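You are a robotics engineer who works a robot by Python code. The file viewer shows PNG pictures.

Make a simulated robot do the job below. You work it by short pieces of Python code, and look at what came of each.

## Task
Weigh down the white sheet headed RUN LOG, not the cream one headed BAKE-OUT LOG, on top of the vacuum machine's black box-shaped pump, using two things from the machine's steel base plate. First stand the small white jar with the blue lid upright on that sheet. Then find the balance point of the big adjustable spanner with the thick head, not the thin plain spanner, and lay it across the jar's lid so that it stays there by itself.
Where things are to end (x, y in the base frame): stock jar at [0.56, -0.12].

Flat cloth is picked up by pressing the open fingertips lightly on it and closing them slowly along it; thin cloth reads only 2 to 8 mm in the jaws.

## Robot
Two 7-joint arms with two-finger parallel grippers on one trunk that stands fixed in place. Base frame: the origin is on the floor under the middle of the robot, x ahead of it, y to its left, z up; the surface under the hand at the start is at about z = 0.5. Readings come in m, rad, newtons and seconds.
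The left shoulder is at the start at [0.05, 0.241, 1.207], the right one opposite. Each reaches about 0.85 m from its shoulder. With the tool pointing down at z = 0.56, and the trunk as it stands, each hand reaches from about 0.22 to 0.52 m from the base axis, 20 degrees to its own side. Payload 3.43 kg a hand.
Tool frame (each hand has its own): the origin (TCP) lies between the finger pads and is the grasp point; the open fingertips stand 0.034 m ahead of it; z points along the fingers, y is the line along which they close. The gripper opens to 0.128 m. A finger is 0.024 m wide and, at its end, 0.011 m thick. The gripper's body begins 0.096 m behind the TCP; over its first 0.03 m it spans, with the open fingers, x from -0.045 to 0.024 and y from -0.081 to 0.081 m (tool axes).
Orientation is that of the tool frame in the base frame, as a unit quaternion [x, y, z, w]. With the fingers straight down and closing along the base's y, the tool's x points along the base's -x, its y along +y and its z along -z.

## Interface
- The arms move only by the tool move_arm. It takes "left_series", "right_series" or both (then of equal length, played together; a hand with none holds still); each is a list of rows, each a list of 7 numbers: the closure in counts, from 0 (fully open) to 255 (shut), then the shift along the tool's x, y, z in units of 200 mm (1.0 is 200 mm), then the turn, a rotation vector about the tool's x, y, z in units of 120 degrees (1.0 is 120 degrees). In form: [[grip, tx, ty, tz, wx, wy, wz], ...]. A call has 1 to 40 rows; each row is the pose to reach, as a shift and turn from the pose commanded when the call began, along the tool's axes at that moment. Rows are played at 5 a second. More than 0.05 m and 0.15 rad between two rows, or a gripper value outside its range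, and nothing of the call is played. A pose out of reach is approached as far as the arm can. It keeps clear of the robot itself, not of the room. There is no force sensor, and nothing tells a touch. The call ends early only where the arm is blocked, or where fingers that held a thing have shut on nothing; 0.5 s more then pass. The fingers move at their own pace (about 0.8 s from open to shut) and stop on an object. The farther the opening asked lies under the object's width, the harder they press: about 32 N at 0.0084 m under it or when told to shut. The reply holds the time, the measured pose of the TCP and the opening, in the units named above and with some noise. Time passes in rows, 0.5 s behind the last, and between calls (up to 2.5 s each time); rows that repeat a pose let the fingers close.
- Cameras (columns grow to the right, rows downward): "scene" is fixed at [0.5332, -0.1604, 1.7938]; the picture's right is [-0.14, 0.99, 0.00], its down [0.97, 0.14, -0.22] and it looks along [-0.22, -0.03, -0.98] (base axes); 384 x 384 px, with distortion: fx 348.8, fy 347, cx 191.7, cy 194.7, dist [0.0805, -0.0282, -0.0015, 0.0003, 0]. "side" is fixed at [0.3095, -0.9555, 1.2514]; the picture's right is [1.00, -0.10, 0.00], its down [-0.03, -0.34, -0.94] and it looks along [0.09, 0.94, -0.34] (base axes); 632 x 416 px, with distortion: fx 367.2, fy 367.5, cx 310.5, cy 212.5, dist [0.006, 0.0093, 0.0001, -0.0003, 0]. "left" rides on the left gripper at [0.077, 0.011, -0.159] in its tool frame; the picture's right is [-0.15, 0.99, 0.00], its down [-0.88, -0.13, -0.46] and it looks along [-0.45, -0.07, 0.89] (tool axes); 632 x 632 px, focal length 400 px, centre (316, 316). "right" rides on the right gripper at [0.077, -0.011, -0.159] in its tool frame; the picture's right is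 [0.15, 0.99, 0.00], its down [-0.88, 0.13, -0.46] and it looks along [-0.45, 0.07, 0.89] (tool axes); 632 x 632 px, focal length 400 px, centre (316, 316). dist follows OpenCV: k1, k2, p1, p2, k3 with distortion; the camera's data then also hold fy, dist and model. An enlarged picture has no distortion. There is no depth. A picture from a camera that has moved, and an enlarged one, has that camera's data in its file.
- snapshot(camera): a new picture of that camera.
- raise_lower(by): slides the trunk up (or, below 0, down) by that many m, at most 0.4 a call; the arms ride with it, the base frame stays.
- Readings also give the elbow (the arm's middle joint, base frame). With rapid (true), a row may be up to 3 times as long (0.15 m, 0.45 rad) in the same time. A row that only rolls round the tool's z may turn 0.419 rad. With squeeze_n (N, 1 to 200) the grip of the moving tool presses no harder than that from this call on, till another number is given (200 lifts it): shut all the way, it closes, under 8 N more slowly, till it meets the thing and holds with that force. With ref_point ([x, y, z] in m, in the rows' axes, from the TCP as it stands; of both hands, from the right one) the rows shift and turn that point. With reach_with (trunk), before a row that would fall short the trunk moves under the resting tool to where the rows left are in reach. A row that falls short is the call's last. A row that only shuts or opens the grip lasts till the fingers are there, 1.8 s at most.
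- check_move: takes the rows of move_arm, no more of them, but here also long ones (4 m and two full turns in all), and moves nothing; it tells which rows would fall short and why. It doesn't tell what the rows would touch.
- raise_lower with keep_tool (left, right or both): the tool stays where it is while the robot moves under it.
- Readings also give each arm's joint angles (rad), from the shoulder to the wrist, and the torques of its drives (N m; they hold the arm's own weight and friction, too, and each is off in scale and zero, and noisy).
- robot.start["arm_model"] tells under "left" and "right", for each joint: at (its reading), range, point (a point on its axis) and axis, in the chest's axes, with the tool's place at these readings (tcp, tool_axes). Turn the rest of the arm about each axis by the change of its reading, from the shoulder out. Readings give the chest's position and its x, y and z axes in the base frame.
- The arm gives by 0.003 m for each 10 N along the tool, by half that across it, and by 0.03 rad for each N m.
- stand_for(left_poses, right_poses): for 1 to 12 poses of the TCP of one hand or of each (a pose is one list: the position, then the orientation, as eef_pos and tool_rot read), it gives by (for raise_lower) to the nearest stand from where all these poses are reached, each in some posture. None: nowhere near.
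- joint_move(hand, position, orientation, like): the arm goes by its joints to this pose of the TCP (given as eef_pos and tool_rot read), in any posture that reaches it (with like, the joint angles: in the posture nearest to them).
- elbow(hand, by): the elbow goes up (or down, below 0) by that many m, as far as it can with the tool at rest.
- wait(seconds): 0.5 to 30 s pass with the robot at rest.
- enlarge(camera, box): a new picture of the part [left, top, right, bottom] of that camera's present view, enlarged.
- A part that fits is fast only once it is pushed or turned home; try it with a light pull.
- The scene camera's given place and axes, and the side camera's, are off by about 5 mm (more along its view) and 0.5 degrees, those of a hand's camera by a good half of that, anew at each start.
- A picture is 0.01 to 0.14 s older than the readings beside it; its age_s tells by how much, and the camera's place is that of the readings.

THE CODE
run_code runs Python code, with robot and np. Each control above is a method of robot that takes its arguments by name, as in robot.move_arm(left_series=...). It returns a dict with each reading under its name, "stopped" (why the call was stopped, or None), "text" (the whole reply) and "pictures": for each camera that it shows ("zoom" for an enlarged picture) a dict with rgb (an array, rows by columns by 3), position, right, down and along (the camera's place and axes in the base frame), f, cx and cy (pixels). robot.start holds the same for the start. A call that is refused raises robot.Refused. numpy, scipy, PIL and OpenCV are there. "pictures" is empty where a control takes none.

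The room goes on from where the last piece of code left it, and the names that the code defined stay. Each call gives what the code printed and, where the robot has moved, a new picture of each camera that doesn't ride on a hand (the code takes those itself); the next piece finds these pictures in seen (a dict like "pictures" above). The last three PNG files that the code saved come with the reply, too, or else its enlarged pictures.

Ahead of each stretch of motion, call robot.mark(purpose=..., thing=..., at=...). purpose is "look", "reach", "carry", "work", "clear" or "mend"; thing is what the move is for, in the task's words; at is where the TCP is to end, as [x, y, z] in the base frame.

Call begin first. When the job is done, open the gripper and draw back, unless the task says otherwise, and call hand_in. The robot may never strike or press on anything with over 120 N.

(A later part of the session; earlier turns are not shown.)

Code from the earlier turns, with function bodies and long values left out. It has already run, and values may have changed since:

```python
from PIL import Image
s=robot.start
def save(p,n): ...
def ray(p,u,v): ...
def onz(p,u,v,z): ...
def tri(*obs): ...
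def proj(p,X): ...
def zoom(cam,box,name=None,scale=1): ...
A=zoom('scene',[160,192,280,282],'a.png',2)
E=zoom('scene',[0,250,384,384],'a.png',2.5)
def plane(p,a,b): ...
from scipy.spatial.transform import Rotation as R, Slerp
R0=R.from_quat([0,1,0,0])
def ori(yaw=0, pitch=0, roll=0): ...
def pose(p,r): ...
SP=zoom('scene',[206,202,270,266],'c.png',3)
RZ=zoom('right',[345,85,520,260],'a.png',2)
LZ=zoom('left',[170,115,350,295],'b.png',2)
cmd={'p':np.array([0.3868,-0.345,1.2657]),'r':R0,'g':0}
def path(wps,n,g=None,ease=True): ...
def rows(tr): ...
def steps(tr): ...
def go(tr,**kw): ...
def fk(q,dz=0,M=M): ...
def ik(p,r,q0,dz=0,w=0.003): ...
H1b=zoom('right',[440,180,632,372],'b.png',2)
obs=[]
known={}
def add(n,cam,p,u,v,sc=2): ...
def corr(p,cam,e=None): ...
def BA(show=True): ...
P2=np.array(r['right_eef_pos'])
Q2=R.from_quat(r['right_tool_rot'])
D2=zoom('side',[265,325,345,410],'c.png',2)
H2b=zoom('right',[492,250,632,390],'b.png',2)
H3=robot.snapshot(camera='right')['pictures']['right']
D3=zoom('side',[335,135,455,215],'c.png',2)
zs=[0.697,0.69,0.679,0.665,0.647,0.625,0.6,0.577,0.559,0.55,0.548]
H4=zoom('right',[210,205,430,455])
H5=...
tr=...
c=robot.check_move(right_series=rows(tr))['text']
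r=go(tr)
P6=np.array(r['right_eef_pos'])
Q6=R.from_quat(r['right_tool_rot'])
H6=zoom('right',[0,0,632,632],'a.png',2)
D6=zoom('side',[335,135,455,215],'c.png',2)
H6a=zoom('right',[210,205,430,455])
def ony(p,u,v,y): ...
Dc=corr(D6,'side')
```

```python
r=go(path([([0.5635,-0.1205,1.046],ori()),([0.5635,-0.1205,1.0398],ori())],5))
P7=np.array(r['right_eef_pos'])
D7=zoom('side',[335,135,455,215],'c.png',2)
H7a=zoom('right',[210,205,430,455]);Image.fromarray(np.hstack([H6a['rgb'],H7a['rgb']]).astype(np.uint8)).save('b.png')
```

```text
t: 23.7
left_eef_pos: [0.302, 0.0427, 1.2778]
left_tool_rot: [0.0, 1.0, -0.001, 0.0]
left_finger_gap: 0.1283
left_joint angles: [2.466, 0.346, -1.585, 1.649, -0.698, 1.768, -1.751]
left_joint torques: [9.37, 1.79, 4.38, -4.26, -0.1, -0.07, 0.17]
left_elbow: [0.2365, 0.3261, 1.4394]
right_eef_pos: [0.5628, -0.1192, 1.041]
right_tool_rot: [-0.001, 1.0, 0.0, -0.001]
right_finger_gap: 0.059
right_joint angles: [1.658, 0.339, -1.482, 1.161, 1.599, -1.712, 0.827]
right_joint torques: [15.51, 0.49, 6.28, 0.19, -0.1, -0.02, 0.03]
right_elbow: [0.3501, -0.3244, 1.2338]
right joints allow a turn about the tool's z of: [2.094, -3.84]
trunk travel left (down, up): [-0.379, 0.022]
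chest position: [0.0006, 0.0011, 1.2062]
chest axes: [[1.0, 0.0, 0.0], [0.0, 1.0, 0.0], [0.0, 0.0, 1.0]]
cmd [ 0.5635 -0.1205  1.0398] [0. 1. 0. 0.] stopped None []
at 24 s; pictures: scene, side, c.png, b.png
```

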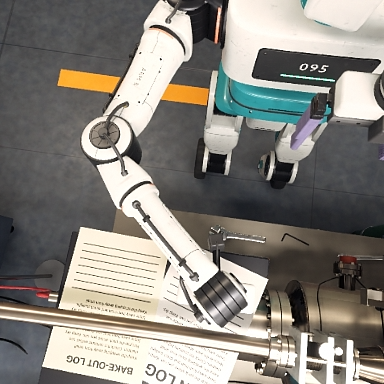

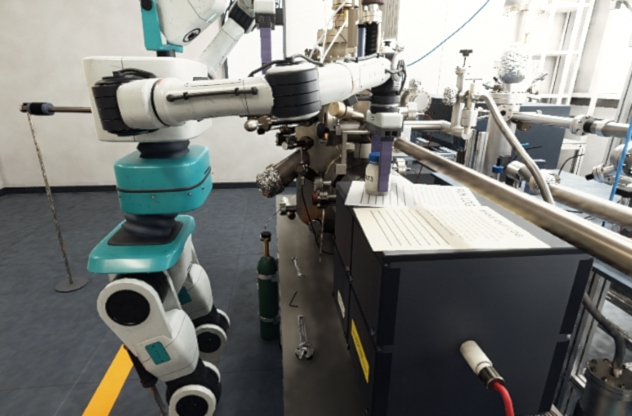

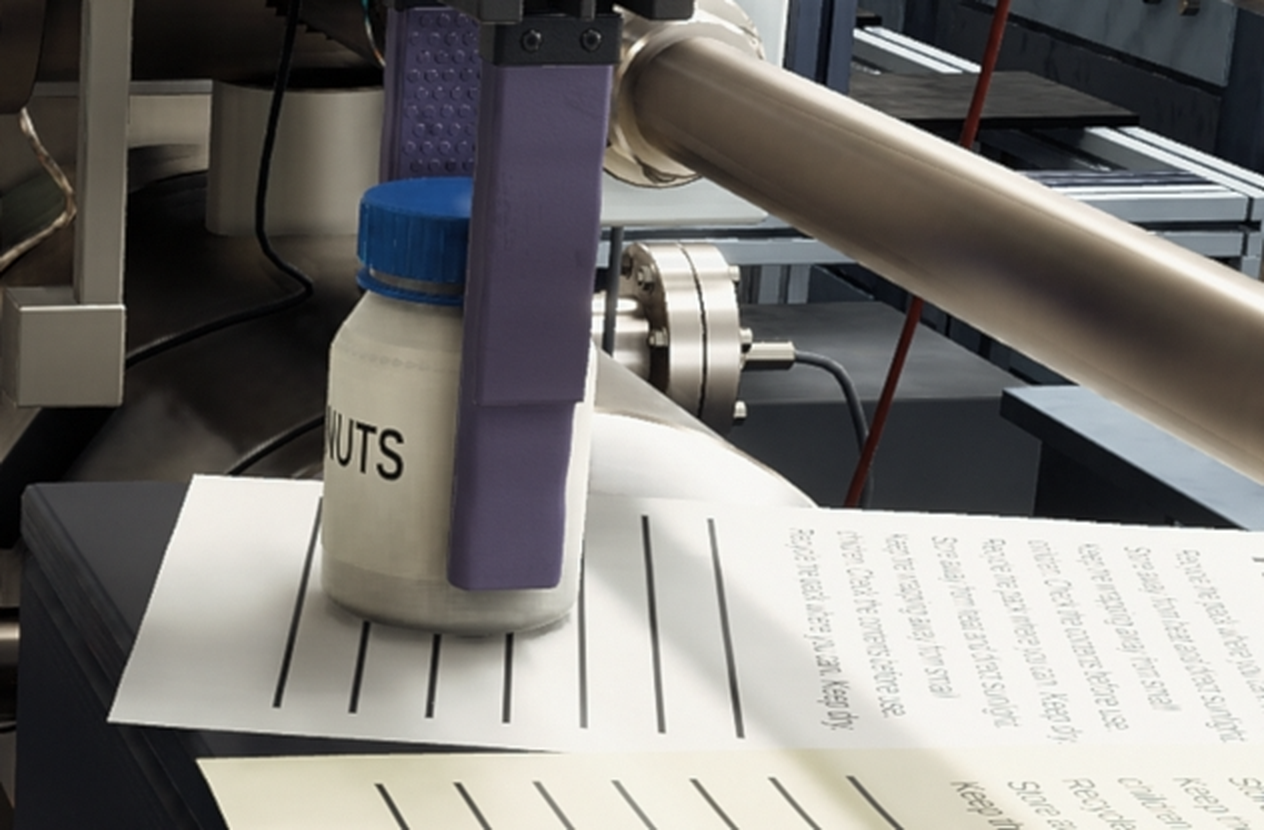

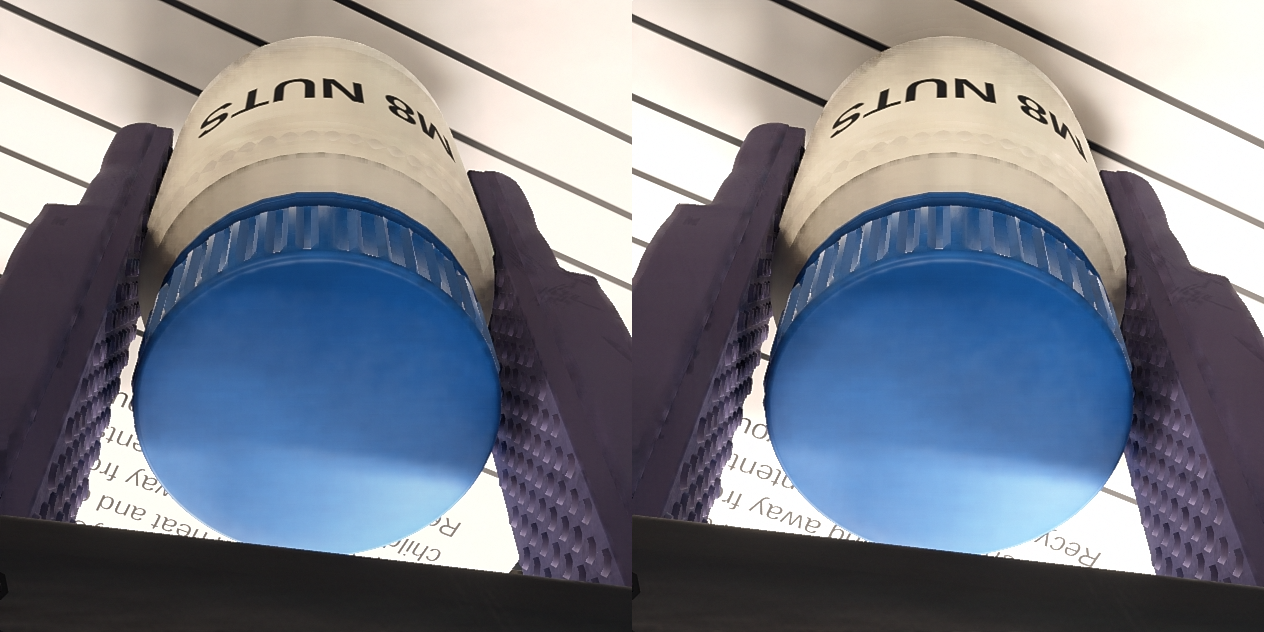

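```python
Hc=corr(H2b,'right');SPc=corr(SP,'scene');RZc=corr(RZ,'right');H1c=corr(H1b,'right');LZc=corr(LZ,'left')
def thick(p,top,bot,z,sc=2):
    X=onz(p,top[0]/sc,top[1]/sc,z);hs=np.linspace(0,0.03,301)
    e=[np.linalg.norm(proj(p,X-[0,0,h])*sc-bot) for h in hs];return X,hs[np.argmin(e)],round(min(e),1)
print(thick(Hc,(255,660),(160,568),0.5125),thick(Hc,(386,497),(291,415),0.5125),thick(Hc,(585,820),(482,718),0.5125))
print('hole',thick(RZc,(1186,706),(1171,700),0.508))
print('T',tri((H1c,877/2,692/2),(corr(H3,'right'),1108/2,527/2),(RZc,877/2,666/2),(LZc,881/2,589/2),(SPc,573/3,620/3)))
head=[(255,658),(572,821),(600,812),(715,670),(866,497),(922,537),(1005,455),(1040,441),(1065,450),(1160,525),(1182,560),(1195,780),(1185,850),(1150,905),(1010,1040),(930,1078),(600,1084),(545,1074),(340,995),(285,950),(245,890),(213,750),(238,675)]
jaw=[(386,497),(470,428),(770,325),(840,323),(930,352),(948,385),(698,677)]
win=[(885,612),(1058,711),(834,941),(660,848)]
han=[(358,512),(470,548),(550,562),(1040,617),(1070,640),(1078,680),(1062,715),(1030,728),(520,655),(460,649),(378,648),(392,600),(380,555)]
def poly(p,pl,z,sc): return np.array([onz(p,u/sc,v/sc,z) for u,v in pl])
def ac(P):
    x,y=P[:,0],P[:,1];x2,y2=np.roll(x,-1),np.roll(y,-1);c=x*y2-x2*y;a=c.sum()/2
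    return abs(a),np.array([((x+x2)*c).sum(),((y+y2)*c).sum()])/(6*a)
Ph,Pj,Pw,Pn=poly(Hc,head,0.5125,2),poly(Hc,jaw,0.5125,2),poly(Hc,win,0.5125,2),poly(SPc,han,0.508,3)
print(Ph[:,:2].T,Pn[:,:2].T)
parts=[ac(P) for P in(Ph,Pj,Pw,Pn)];print(parts)
for th,tn in((0.0135,0.006),(0.0135,0.007),(0.0135,0.008),(0.0135,0.009),(0.0135,0.0135)):
    w=np.array([parts[0][0]*th,parts[1][0]*th,-parts[2][0]*th*0.5,parts[3][0]*tn])
    print(th,tn,(w[:,None]*np.array([p[1] for p in parts])).sum(0)/w.sum(),w.sum()*7850)
SP2=zoom('right',[325,0,485,100],'a.png',2)
SZ2=zoom('side',[270,305,340,375],'c.png',2.4)
```

```text
(array([ 0.3847, -0.1221,  0.5125]), np.float64(0.013499999999999998), np.float64(5.1)) (array([ 0.3725, -0.1184,  0.5125]), np.float64(0.012599999999999998), np.float64(2.2)) (array([ 0.3929, -0.0964,  0.5125]), np.float64(0.013399999999999999), np.float64(2.2))
hole (array([0.3867, 0.0792, 0.508 ]), np.float64(0.010899999999999998), np.float64(0.5))
T (array([ 0.3886, -0.0181,  0.5081]), [0.0012, 0.002, 0.0006, 0.0008, 0.0004])
[[ 0.3846  0.3931  0.3922  0.3812  0.3682  0.3703  0.3642  0.363   0.3634
   0.3674  0.3695  0.3843  0.3894  0.3937  0.4051  0.4088  0.4126  0.4123
   0.4082  0.4054  0.4013  0.3914  0.3859]
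 [-0.1222 -0.0972 -0.0957 -0.0928 -0.0889 -0.0841 -0.0817 -0.08   -0.0782
  -0.0698 -0.0673 -0.0586 -0.0566 -0.0568 -0.0609 -0.0648 -0.0867 -0.0907
  -0.1069 -0.1119 -0.1163 -0.1223 -0.1228]] [[ 0.3723  0.3765  0.3771  0.3746  0.3784  0.3863  0.3938  0.3973  0.3968
   0.3973  0.3994  0.3893  0.3805]
 [-0.0639 -0.0403 -0.0238  0.0765  0.083   0.0854  0.0828  0.0766 -0.0277
  -0.04   -0.0566 -0.0549 -0.0584]]
[(np.float64(0.0018820447758409811), array([ 0.3919, -0.0843])), (np.float64(0.0004449259030119418), array([ 0.3689, -0.1007])), (np.float64(0.0003003702427451377), array([ 0.3876, -0.0802])), (np.float64(0.0030049921140361605), array([0.3864, 0.0131]))]
0.0135 0.006 [ 0.3871 -0.0496] 0.3722199780250837
0.0135 0.007 [ 0.387  -0.0458] 0.39580916612026756
0.0135 0.008 [ 0.387  -0.0425] 0.41939835421545146
0.0135 0.009 [ 0.387  -0.0396] 0.44298754231063525
0.0135 0.0135 [ 0.3868 -0.0294] 0.5491388887389627
at 24 s; pictures: a.png, c.png
```

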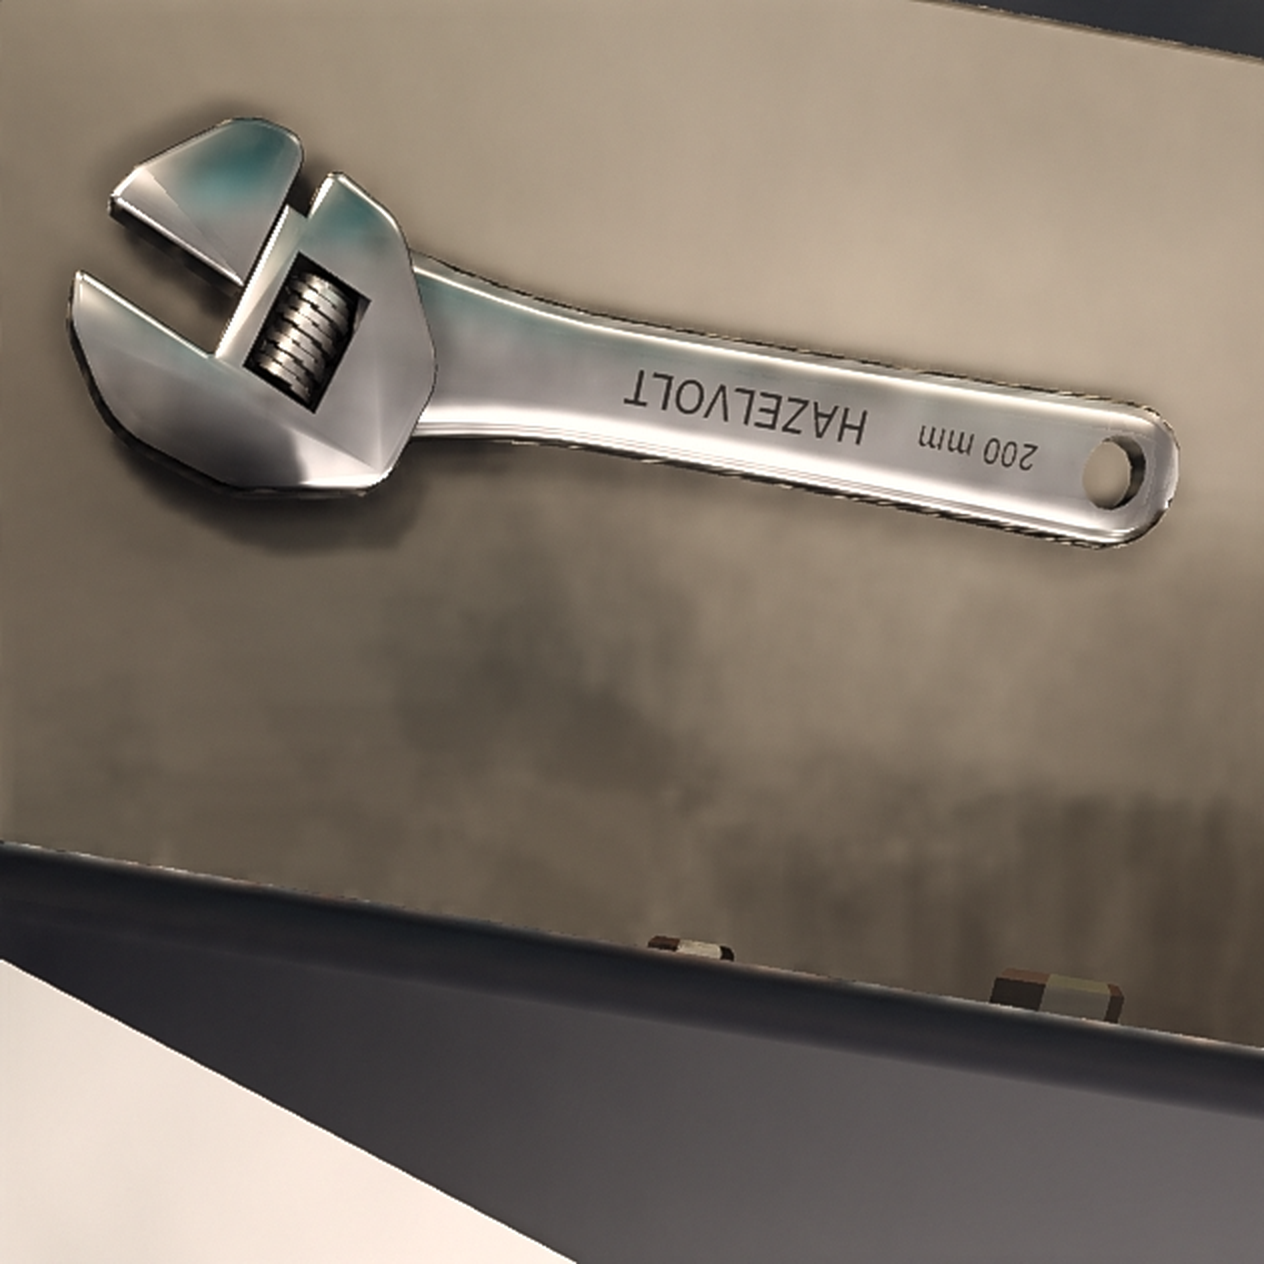

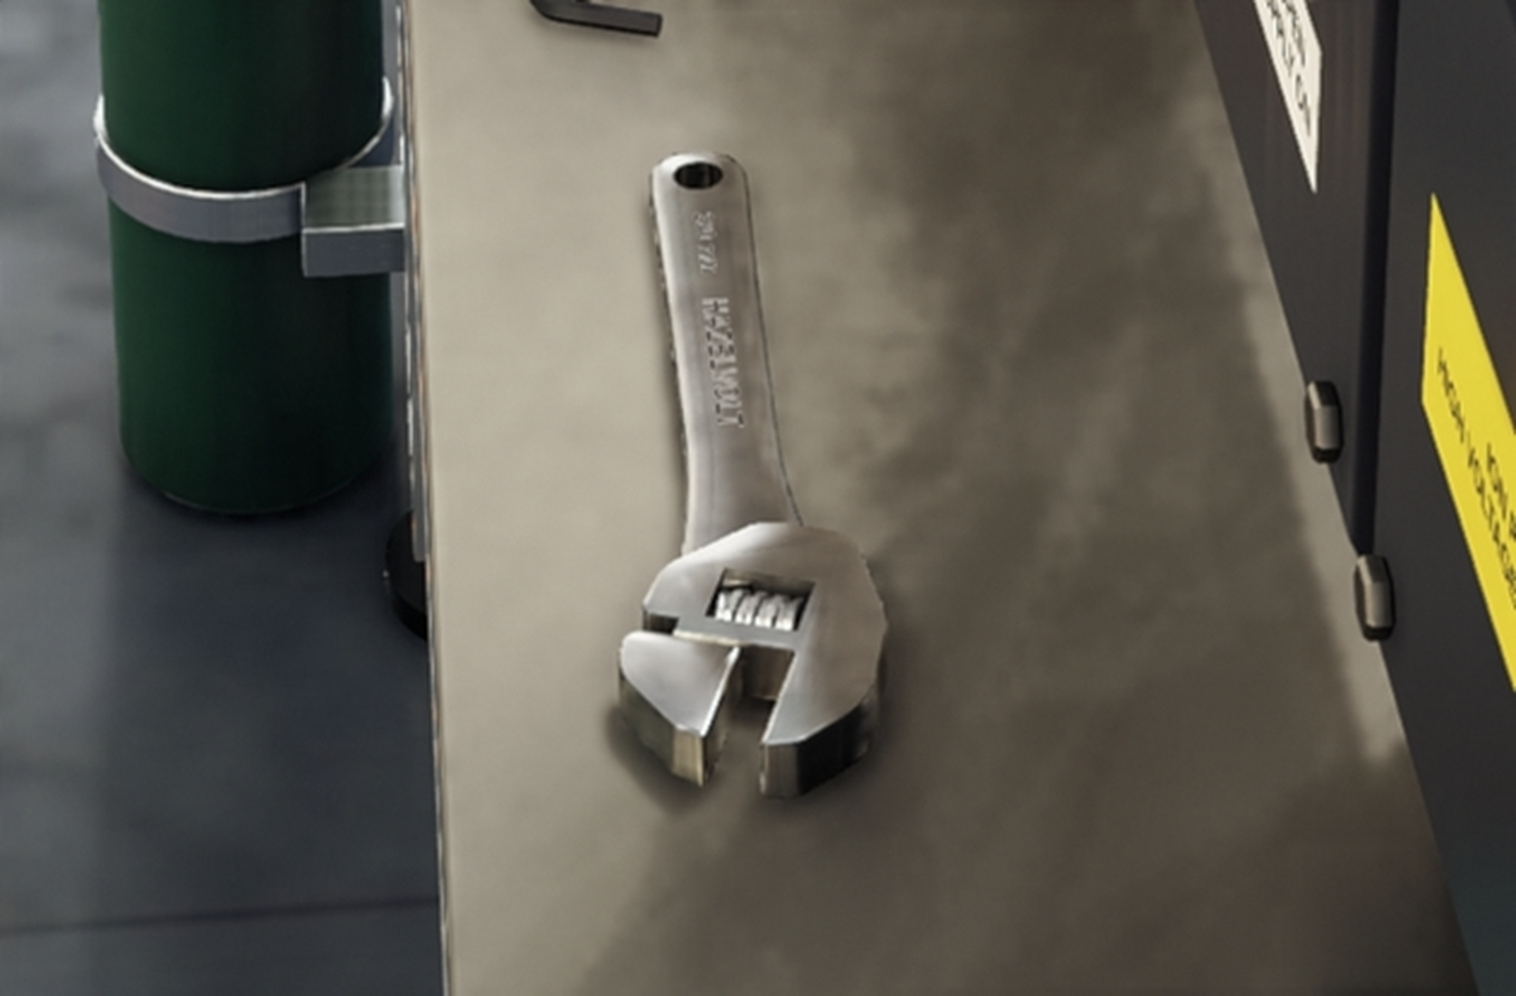

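```python
def tool_plane(p,u,v,P,Q,axis,val):
    o,d=ray(p,u,v);o=Q.inv().apply(o-P);d=Q.inv().apply(d);return o+d*(val-o[axis])/d[axis]
H6c=corr(H6,'right')
for u,v in((45,782),(1236,915)): print(tool_plane(H6c,u/2,v/2,P6,Q6,2,-0.096),tool_plane(H6c,u/2,v/2,P6,Q6,0,0.02))
D2c=corr(D2,'side')
for u,v in((660,395),(660,320),(660,250)): print([tool_plane(D2c,u/2,v/2,P2,Q2,2,z) for z in(-0.096,-0.11,-0.13,-0.14)])
Ec=corr(E,'scene');Ps=np.array(s['right_eef_pos'])
for u,v in((285,272),(282,365),(298,330),(328,330)): print([tool_plane(Ec,u/2.5,v/2.5,Ps,R0,2,z) for z in(-0.10,-0.13,-0.145)])
LL=zoom('left',[0,0,632,632],'a.png',1.5)
```

```text
[ 0.0216 -0.0641 -0.096 ] [ 0.02   -0.0655 -0.0942]
[ 0.0216  0.064  -0.096 ] [ 0.02    0.0661 -0.0942]
[array([-0.0004, -0.0632, -0.096 ]), array([ 0.0011, -0.0784, -0.11  ]), array([ 0.0033, -0.1002, -0.13  ]), array([ 0.0044, -0.1111, -0.14  ])]
[array([-0.0028, -0.0392, -0.096 ]), array([-0.0012, -0.055 , -0.11  ]), array([ 0.0011, -0.0776, -0.13  ]), array([ 0.0022, -0.0888, -0.14  ])]
[array([-0.0051, -0.0155, -0.096 ]), array([-0.0035, -0.0319, -0.11  ]), array([-0.0011, -0.0552, -0.13  ]), array([ 0.    , -0.0669, -0.14  ])]
[array([ 0.0363,  0.055 , -0.1   ]), array([ 0.0236,  0.0641, -0.13  ]), array([ 0.0173,  0.0686, -0.145 ])]
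[array([-0.0135,  0.0628, -0.1   ]), array([-0.0227,  0.0713, -0.13  ]), array([-0.0273,  0.0755, -0.145 ])]
[array([ 0.006 ,  0.0674, -0.1   ]), array([-0.0046,  0.0756, -0.13  ]), array([-0.0098,  0.0797, -0.145 ])]
[array([ 0.0081,  0.0825, -0.1   ]), array([-0.0026,  0.0897, -0.13  ]), array([-0.008 ,  0.0932, -0.145 ])]
at 24 s; pictures: a.png
```

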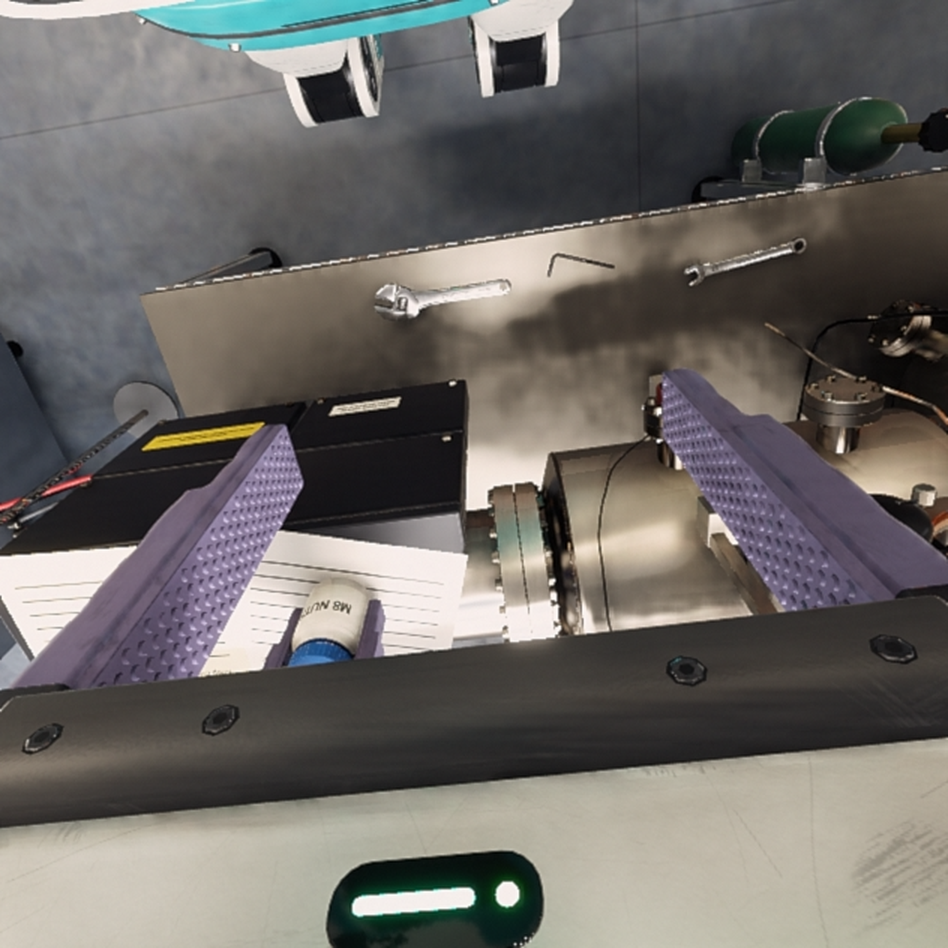

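```python
keep=dict(cmd)
t1=[(cmd['p'].copy(),ori(),60)]
cmd['g']=60
t2=path([([0.50,-0.13,1.075],ori()),([0.39,-0.16,1.06],ori(-5)),([0.355,-0.16,0.95],ori(-25)),([0.365,-0.085,0.74],ori(-70)),([0.385,-0.032,0.61],ori(-89.5)),([0.387,-0.028,0.565],ori(-89.5))],27)
t2=[(p,q,60+95*np.clip((i-8)/8,0,1)) for i,(p,q,_) in enumerate(t2)]
print(steps(t2));c=robot.check_move(right_series=rows(t1+t2+[([0.387,-0.028,0.533],ori(-89.5),155)]))['text'];print(c)
assert c.startswith('every')
robot.mark(purpose='clear',thing='small white jar with the blue lid',at=[0.563,-0.12,1.041])
r=go(t1)
assert r['right_finger_gap']>0.09
robot.mark(purpose='reach',thing='big adjustable spanner',at=[0.387,-0.028,0.534])
r=go(t2)
P8=np.array(r['right_eef_pos']);Q8=R.from_quat(r['right_tool_rot'])
H8=zoom('right',[100,0,540,440],'a.png',2)
D8=zoom('side',[270,305,340,375],'c.png',2.4)
```

```text
(np.float64(0.04190488211160464), 0.12404472306066797)
every row is in reach
t: 24.9
left_eef_pos: [0.302, 0.0427, 1.2777]
left_tool_rot: [0.0, 1.0, -0.001, 0.0]
left_finger_gap: 0.1283
left_joint angles: [2.466, 0.346, -1.585, 1.649, -0.698, 1.768, -1.751]
left_joint torques: [9.6, 1.78, 4.45, -4.33, -0.11, -0.06, 0.17]
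left_elbow: [0.2365, 0.3261, 1.4394]
right_eef_pos: [0.5626, -0.1188, 1.0388]
right_tool_rot: [-0.001, 1.0, 0.0, -0.001]
right_finger_gap: 0.0982
right_joint angles: [1.655, 0.339, -1.482, 1.162, 1.597, -1.71, 0.829]
right_joint torques: [16.27, 0.38, 6.67, -0.06, -0.02, -0.08, 0.04]
right_elbow: [0.3501, -0.3244, 1.2338]
right joints allow a turn about the tool's z of: [2.094, -3.84]
trunk travel left (down, up): [-0.379, 0.022]
chest position: [0.0005, 0.0011, 1.2061]
chest axes: [[1.0, 0.0, 0.0001], [0.0, 1.0, 0.0], [-0.0001, 0.0, 1.0]]
cmd [ 0.5635 -0.1205  1.0398] [0. 1. 0. 0.] stopped None []
t: 30.7
left_eef_pos: [0.302, 0.0426, 1.2777]
left_tool_rot: [0.0, 1.0, -0.001, 0.0]
left_finger_gap: 0.1283
left_joint angles: [2.464, 0.347, -1.587, 1.655, -0.7, 1.765, -1.749]
left_joint torques: [9.45, 2.47, 4.33, -4.21, -0.09, -0.07, 0.15]
left_elbow: [0.2384, 0.3281, 1.44]
right_eef_pos: [0.387, -0.0276, 0.5666]
right_tool_rot: [0.703, 0.711, 0.001, 0.003]
right_finger_gap: 0.05
right_joint angles: [0.757, 0.037, -1.723, 0.871, 0.955, -0.969, 2.653]
right_joint torques: [10.69, -3.05, 4.09, 2.1, -0.12, 0.01, 0.01]
right_elbow: [0.2627, -0.2334, 0.9782]
right joints allow a turn about the tool's z of: [0.349, -5.76]
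trunk travel left (down, up): [-0.379, 0.022]
chest position: [-0.0, 0.0007, 1.2089]
chest axes: [[1.0, 0.0, 0.0], [0.0, 1.0, 0.0], [0.0, 0.0, 1.0]]
cmd [ 0.387 -0.028  0.565] [0.704  0.7102 0.     0.    ] stopped None []
at 31 s; pictures: scene, side, a.png, c.png
```

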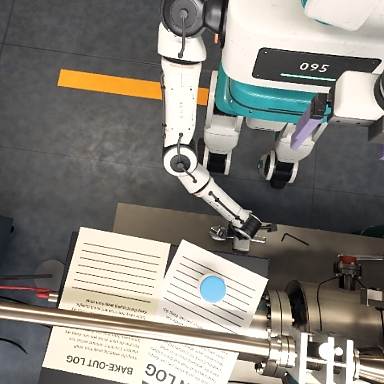

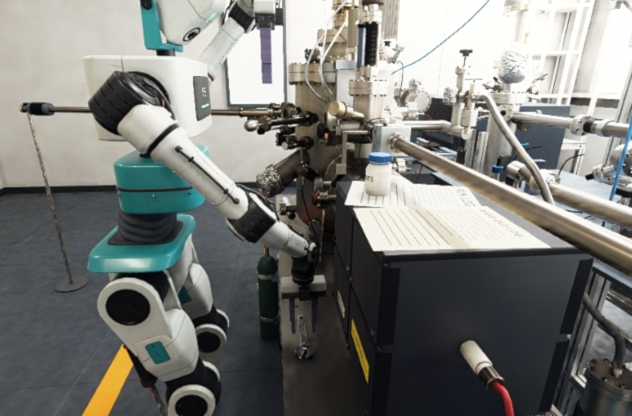

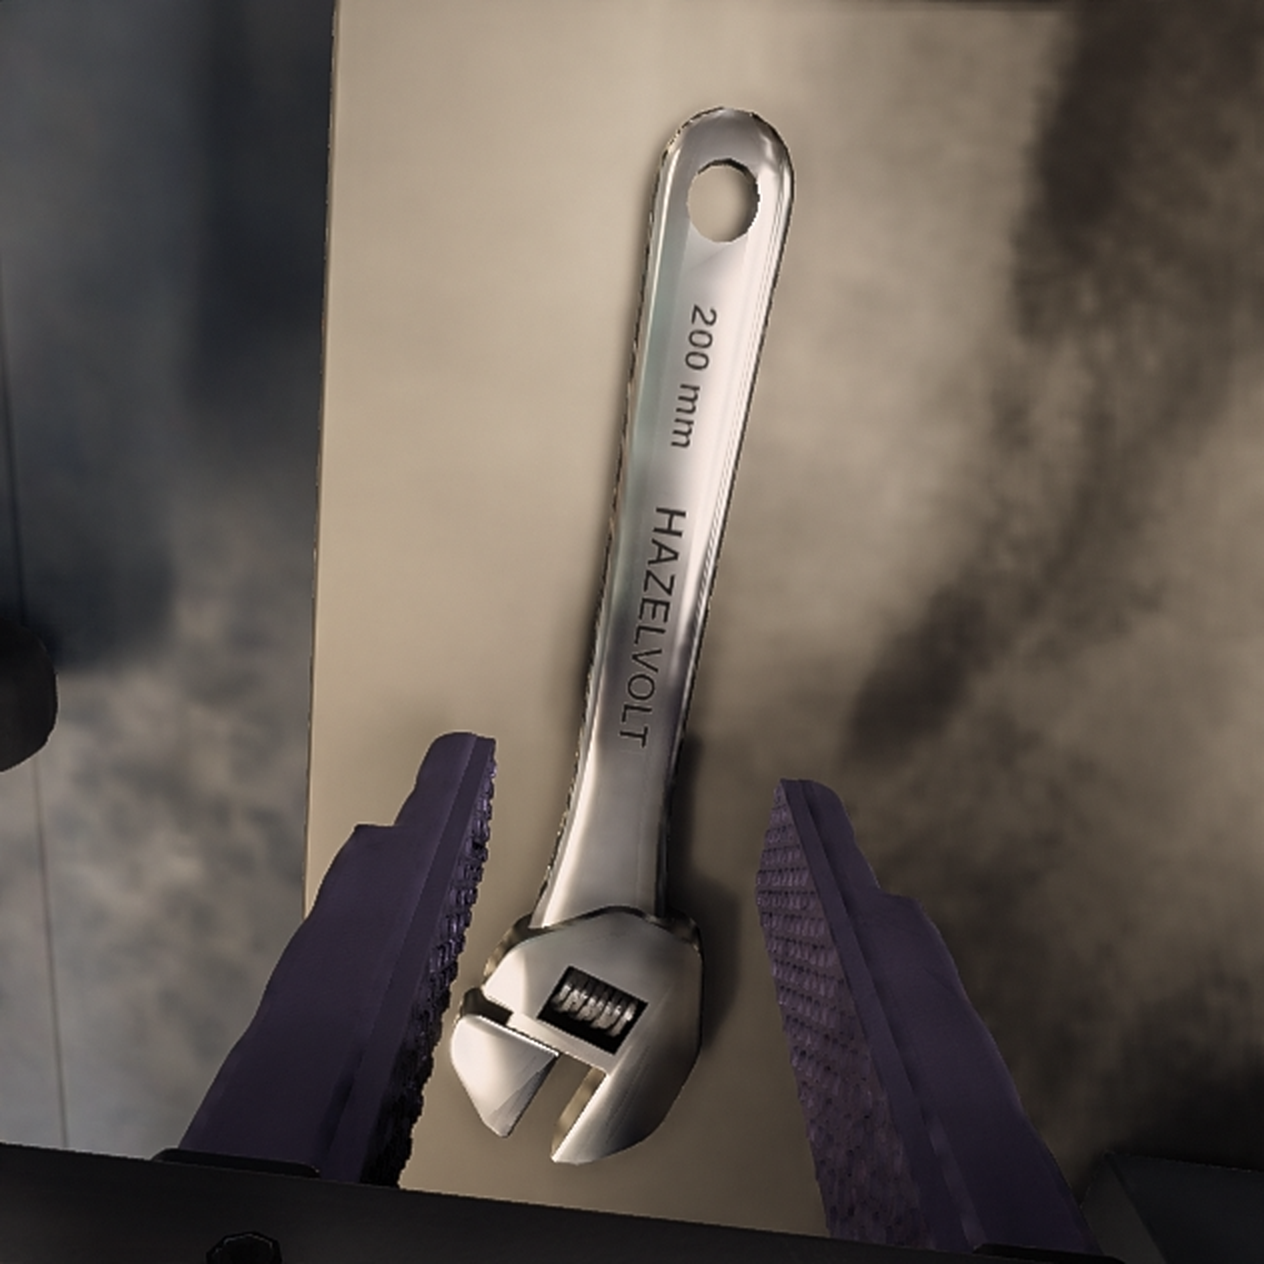

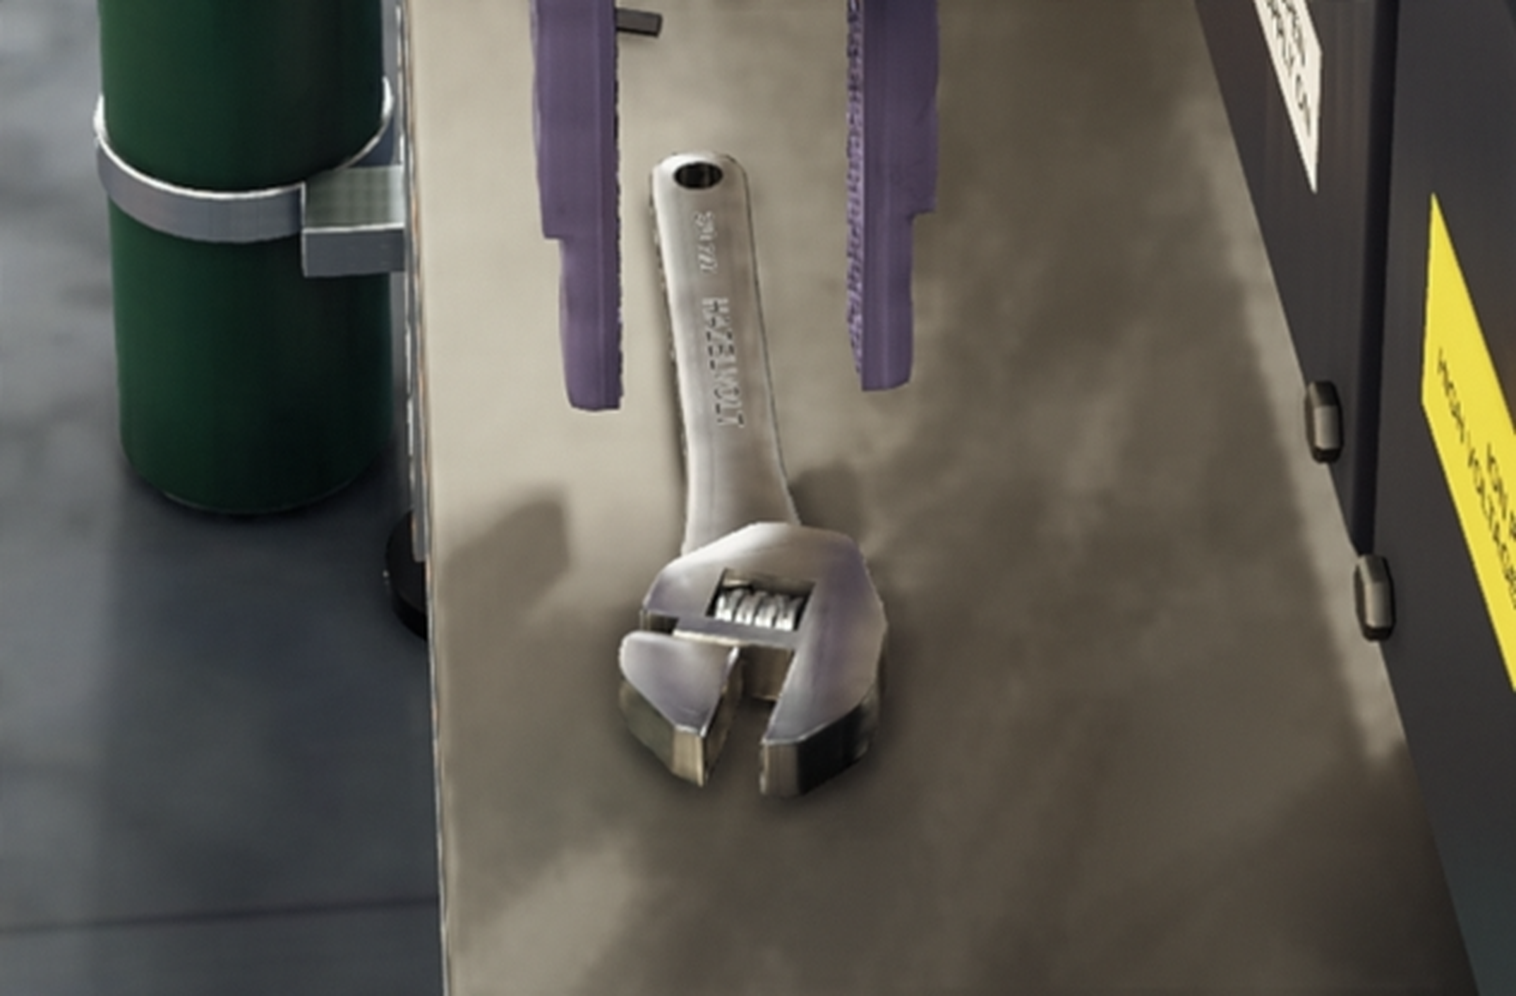

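```python
for n,a in [('w1',(535,1016)),('w2',(568,965)),('w3',(648,1002)),('w4',(613,1055)),('hole',(723,200)),('T',(631,738))]: add(n,'right',H8,*a)
add('T','right',H1b,877,692);add('T','right',RZ,877,666);add('T','left',LZ,881,589);add('T','scene',SP,573,620,3)
obs[:]=[o for o in obs if not(o[0]=='T' and o[2] is H8)];add('T','right',H8,644,738)
for n,t,cam,p,dd,sc in [('g1',(0.012,-0.025),'right',H8,(495,738),2),('g2',(0.012,0.025),'right',H8,(782,779),2),('g3',(-0.012,-0.025),'side',D8,(621,408),2.4),('g4',(-0.012,0.025),'side',D8,(863,390),2.4)]:
    known[n]=P8+Q8.apply([t[0],t[1],0.034]);print(proj(corr(p,cam),known[n])*sc,dd);add(n,cam,p,*dd,sc)
pts=BA()
H8z=zoom('right',[245,290,365,410],'a.png',2)
J1=zoom('scene',[180,257,244,321],'b.png',2)
J2=zoom('side',[345,135,415,205],'c.png',2)
```

```text
[502.1822 752.4076] (495, 738)
[779.8719 791.6594] (782, 779)
[625.6596 400.4428] (621, 408)
[860.2262 382.7858] (863, 390)
{'scene': array([ 0.0006, -0.0014,  0.0008, -0.0075, -0.0054,  0.0028]), 'side': array([ 0.0009,  0.0028, -0.0053,  0.0051,  0.004 , -0.0026]), 'right': array([-0.0002, -0.0029, -0.0043, -0.0019, -0.0048,  0.0011]), 'left': array([-0.0001, -0.0013,  0.0009,  0.0017, -0.    , -0.0003])}
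T [ 0.3885 -0.0176  0.5104] [0.0004 0.0004 0.0009]
b1 [ 0.4775 -0.0133  0.6458] [0.0008 0.0008 0.0022]
b2 [ 0.4771 -0.1994  0.6444] [0.0004 0.0006 0.0007]
cc1 [ 0.4797 -0.2212  0.9907] [0.0004 0.0005 0.0005]
cc2 [ 0.4679 -0.4317  0.9907] [0.0007 0.0009 0.0009]
hole [0.3862 0.0736 0.5077] [0.0004 0.0005 0.0009]
l1a [ 0.5042 -0.1896  0.9913] [0.0004 0.0005 0.0006]
l1b [ 0.5557 -0.0207  0.9916] [0.0005 0.0007 0.0008]
l7a [ 0.5983 -0.2186  0.9911] [0.0005 0.0007 0.0006]
lid [ 0.3747 -0.2388  0.5935] [0.0003 0.0004 0.0007]
w1 [ 0.376  -0.0834  0.5127] [0.0003 0.0004 0.0006]
w2 [ 0.3806 -0.0693  0.5129] [0.0003 0.0004 0.0006]
w3 [ 0.399  -0.0757  0.513 ] [0.0003 0.0004 0.0006]
w4 [ 0.3941 -0.0899  0.5132] [0.0003 0.0004 0.0006]
wc1 [ 0.4659 -0.1954  0.9914] [0.0004 0.0005 0.0005]
wc2 [0.5272 0.0057 0.9913] [0.0005 0.0007 0.0007]
big res [('wc2', 'right', array([0.1, 3.2])), ('f2', 'right', array([-2.2, -1.8])), ('f4', 'right', array([-2.1,  0.5])), ('g1', 'right', array([1.4, 3.1])), ('g2', 'right', array([-1.2,  2.7]))]
at 31 s; pictures: a.png, b.png, c.png
```

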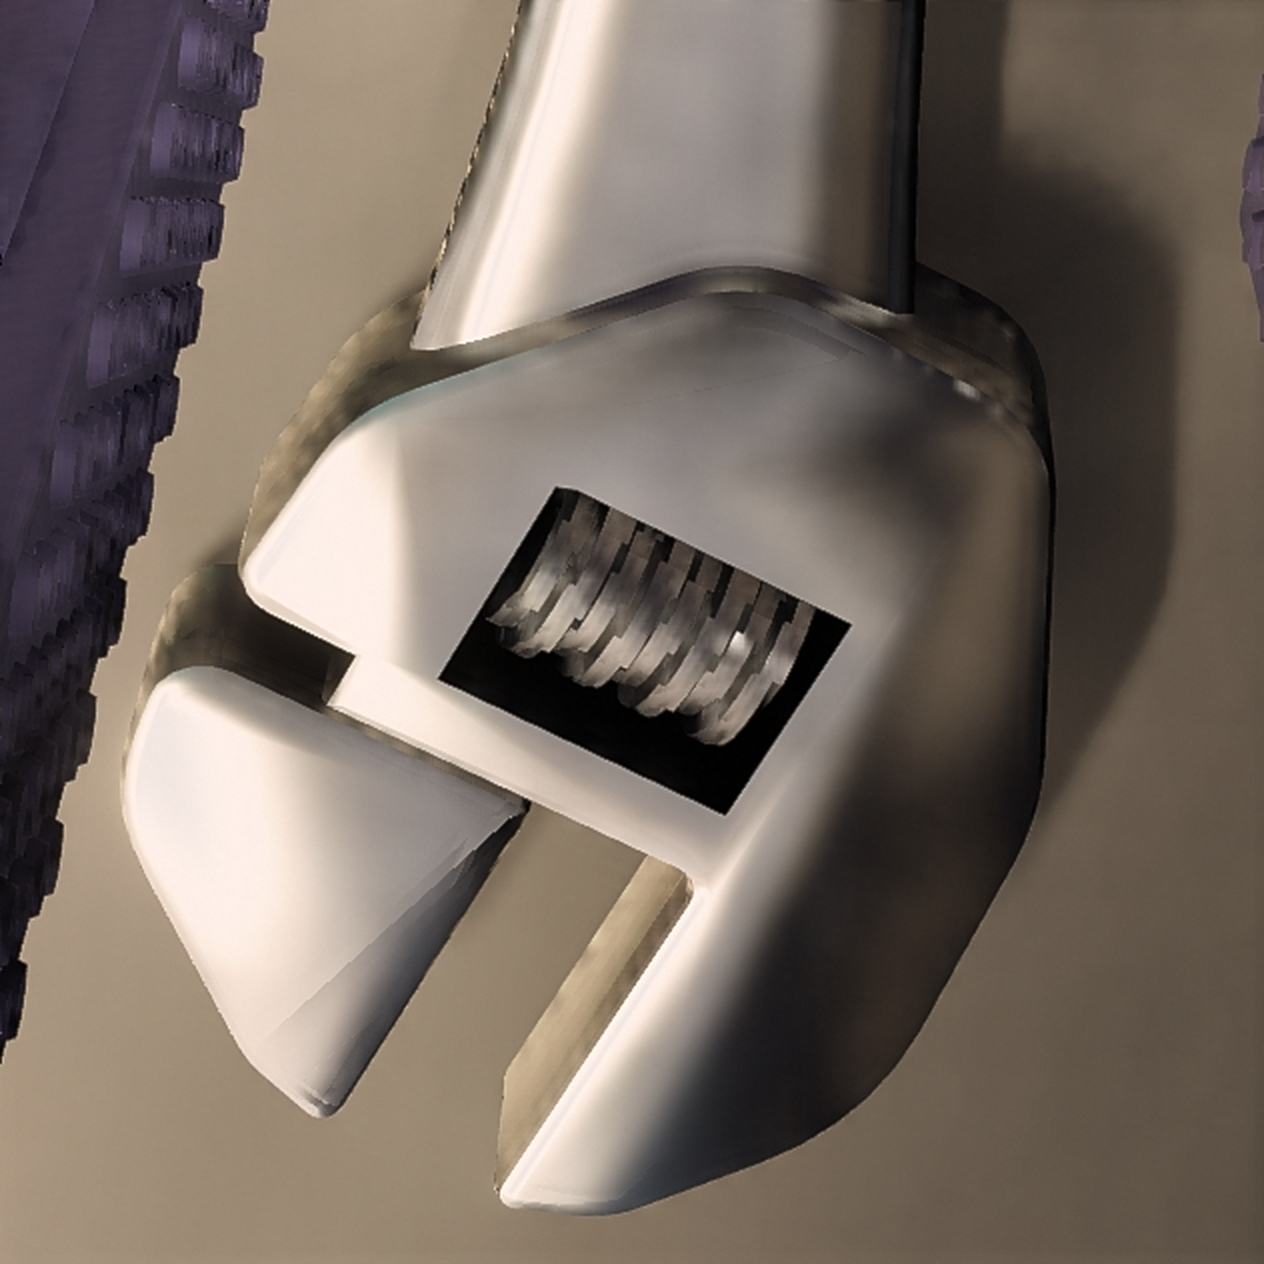

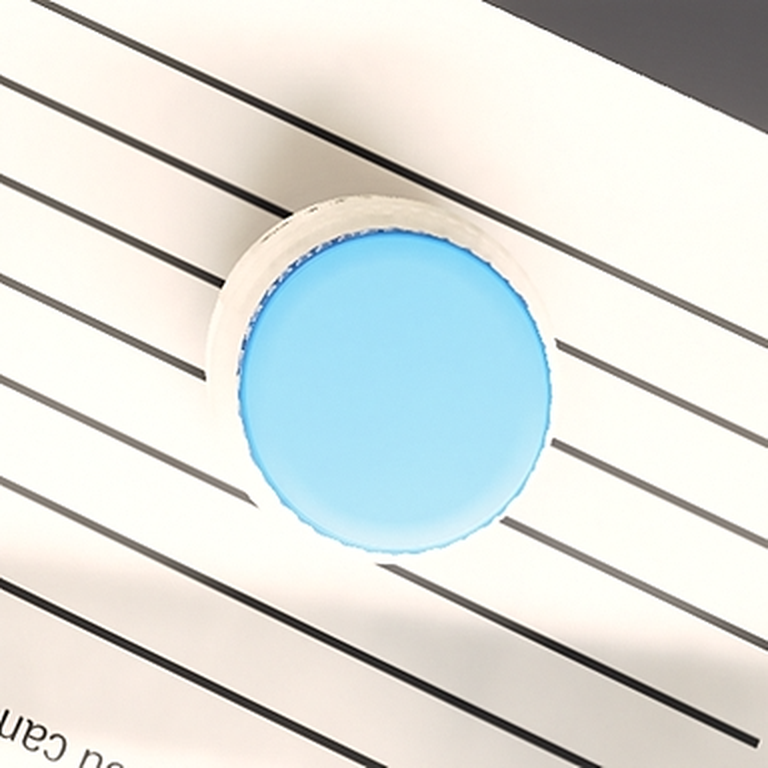

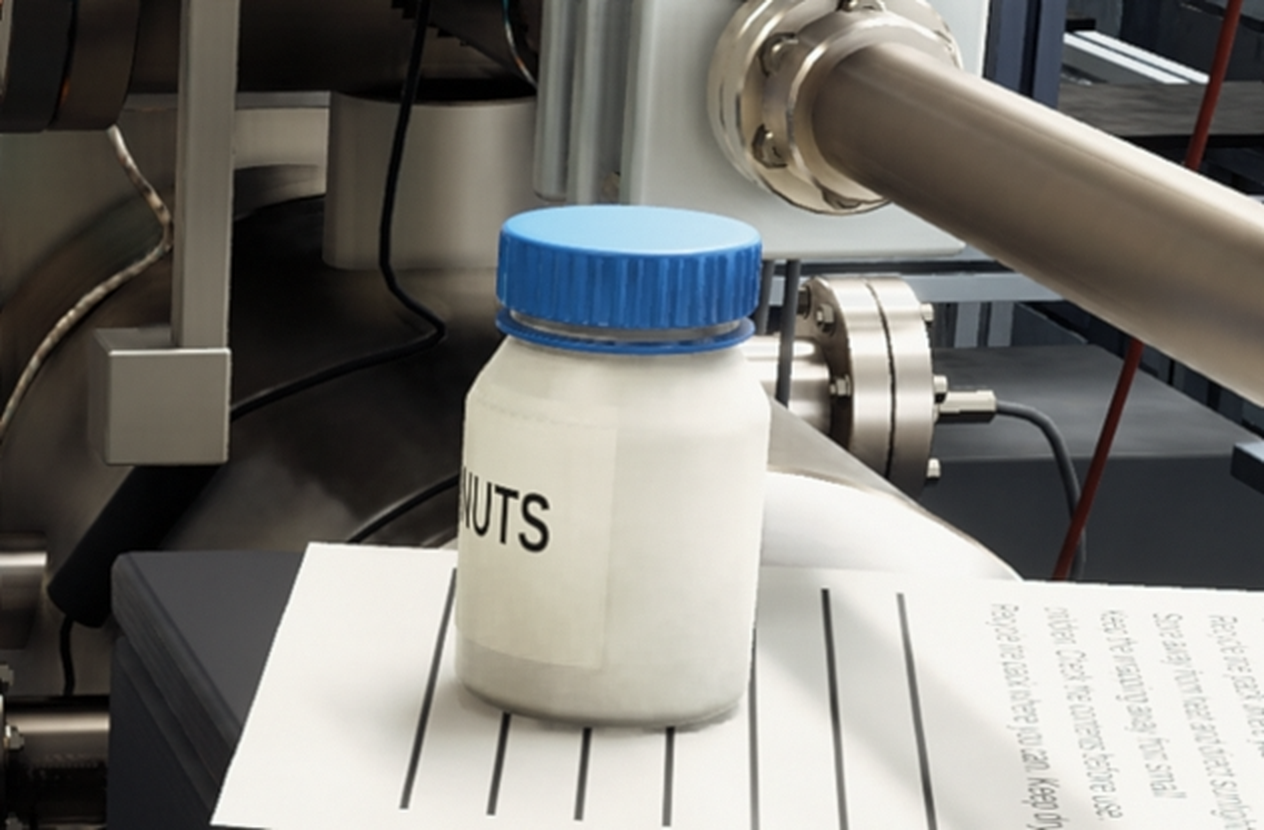

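```python
H8c=corr(H8,'right')
e=[onz(H8c,u/2,v/2,0.507) for u,v in((572,775),(675,790),(642,270),(779,285))];print(e,(e[0]+e[1])/2,(e[2]+e[3])/2)
LID=tri((corr(J1,'scene'),396/2,394/2),(corr(J2,'side'),630/2,231/2));print('lid',LID)
xc=(e[0][0]+e[1][0])/2;assert abs(xc-0.387)<0.002
tr=path([([xc,-0.0285,0.534],ori(-89.5))],5,g=175)
tr+=[(tr[-1][0],tr[-1][1],255)]*3
r=go(tr)
P9=np.array(r['right_eef_pos']);Q9=R.from_quat(r['right_tool_rot']);r9=r
H9=zoom('right',[60,0,580,520],'a.png',2)
D9=zoom('side',[270,305,340,375],'c.png',2.4)
```

```text
[array([ 0.3757, -0.0285,  0.507 ]), array([ 0.3968, -0.0284,  0.507 ]), array([0.3749, 0.0618, 0.507 ]), array([0.3979, 0.0632, 0.507 ])] [ 0.3863 -0.0285  0.507 ] [0.3864 0.0625 0.507 ]
lid (array([ 0.5623, -0.1179,  1.0873]), [0.0002, 0.0002])
t: 33.1
left_eef_pos: [0.302, 0.0427, 1.2777]
left_tool_rot: [0.0, 1.0, -0.001, 0.0]
left_finger_gap: 0.1283
left_joint angles: [2.464, 0.347, -1.587, 1.655, -0.7, 1.765, -1.749]
left_joint torques: [9.57, 2.01, 4.35, -4.12, -0.08, -0.07, 0.15]
left_elbow: [0.2384, 0.3281, 1.44]
right_eef_pos: [0.3864, -0.0285, 0.5347]
right_tool_rot: [0.704, 0.71, 0.0, -0.001]
right_finger_gap: 0.0226
right_joint angles: [0.695, -0.054, -1.695, 0.641, 0.983, -0.878, 2.532]
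right_joint torques: [11.1, -3.38, 3.12, 1.54, -0.15, -0.03, 0.02]
right_elbow: [0.2461, -0.204, 0.9703]
right joints allow a turn about the tool's z of: [0.524, -5.585]
trunk travel left (down, up): [-0.379, 0.022]
chest position: [-0.0, 0.0007, 1.2089]
chest axes: [[1.0, 0.0, 0.0], [0.0, 1.0, 0.0], [0.0, 0.0, 1.0]]
cmd [ 0.3863 -0.0285  0.534 ] [0.704  0.7102 0.     0.    ] stopped None []
at 33 s; pictures: scene, side, a.png, c.png
```

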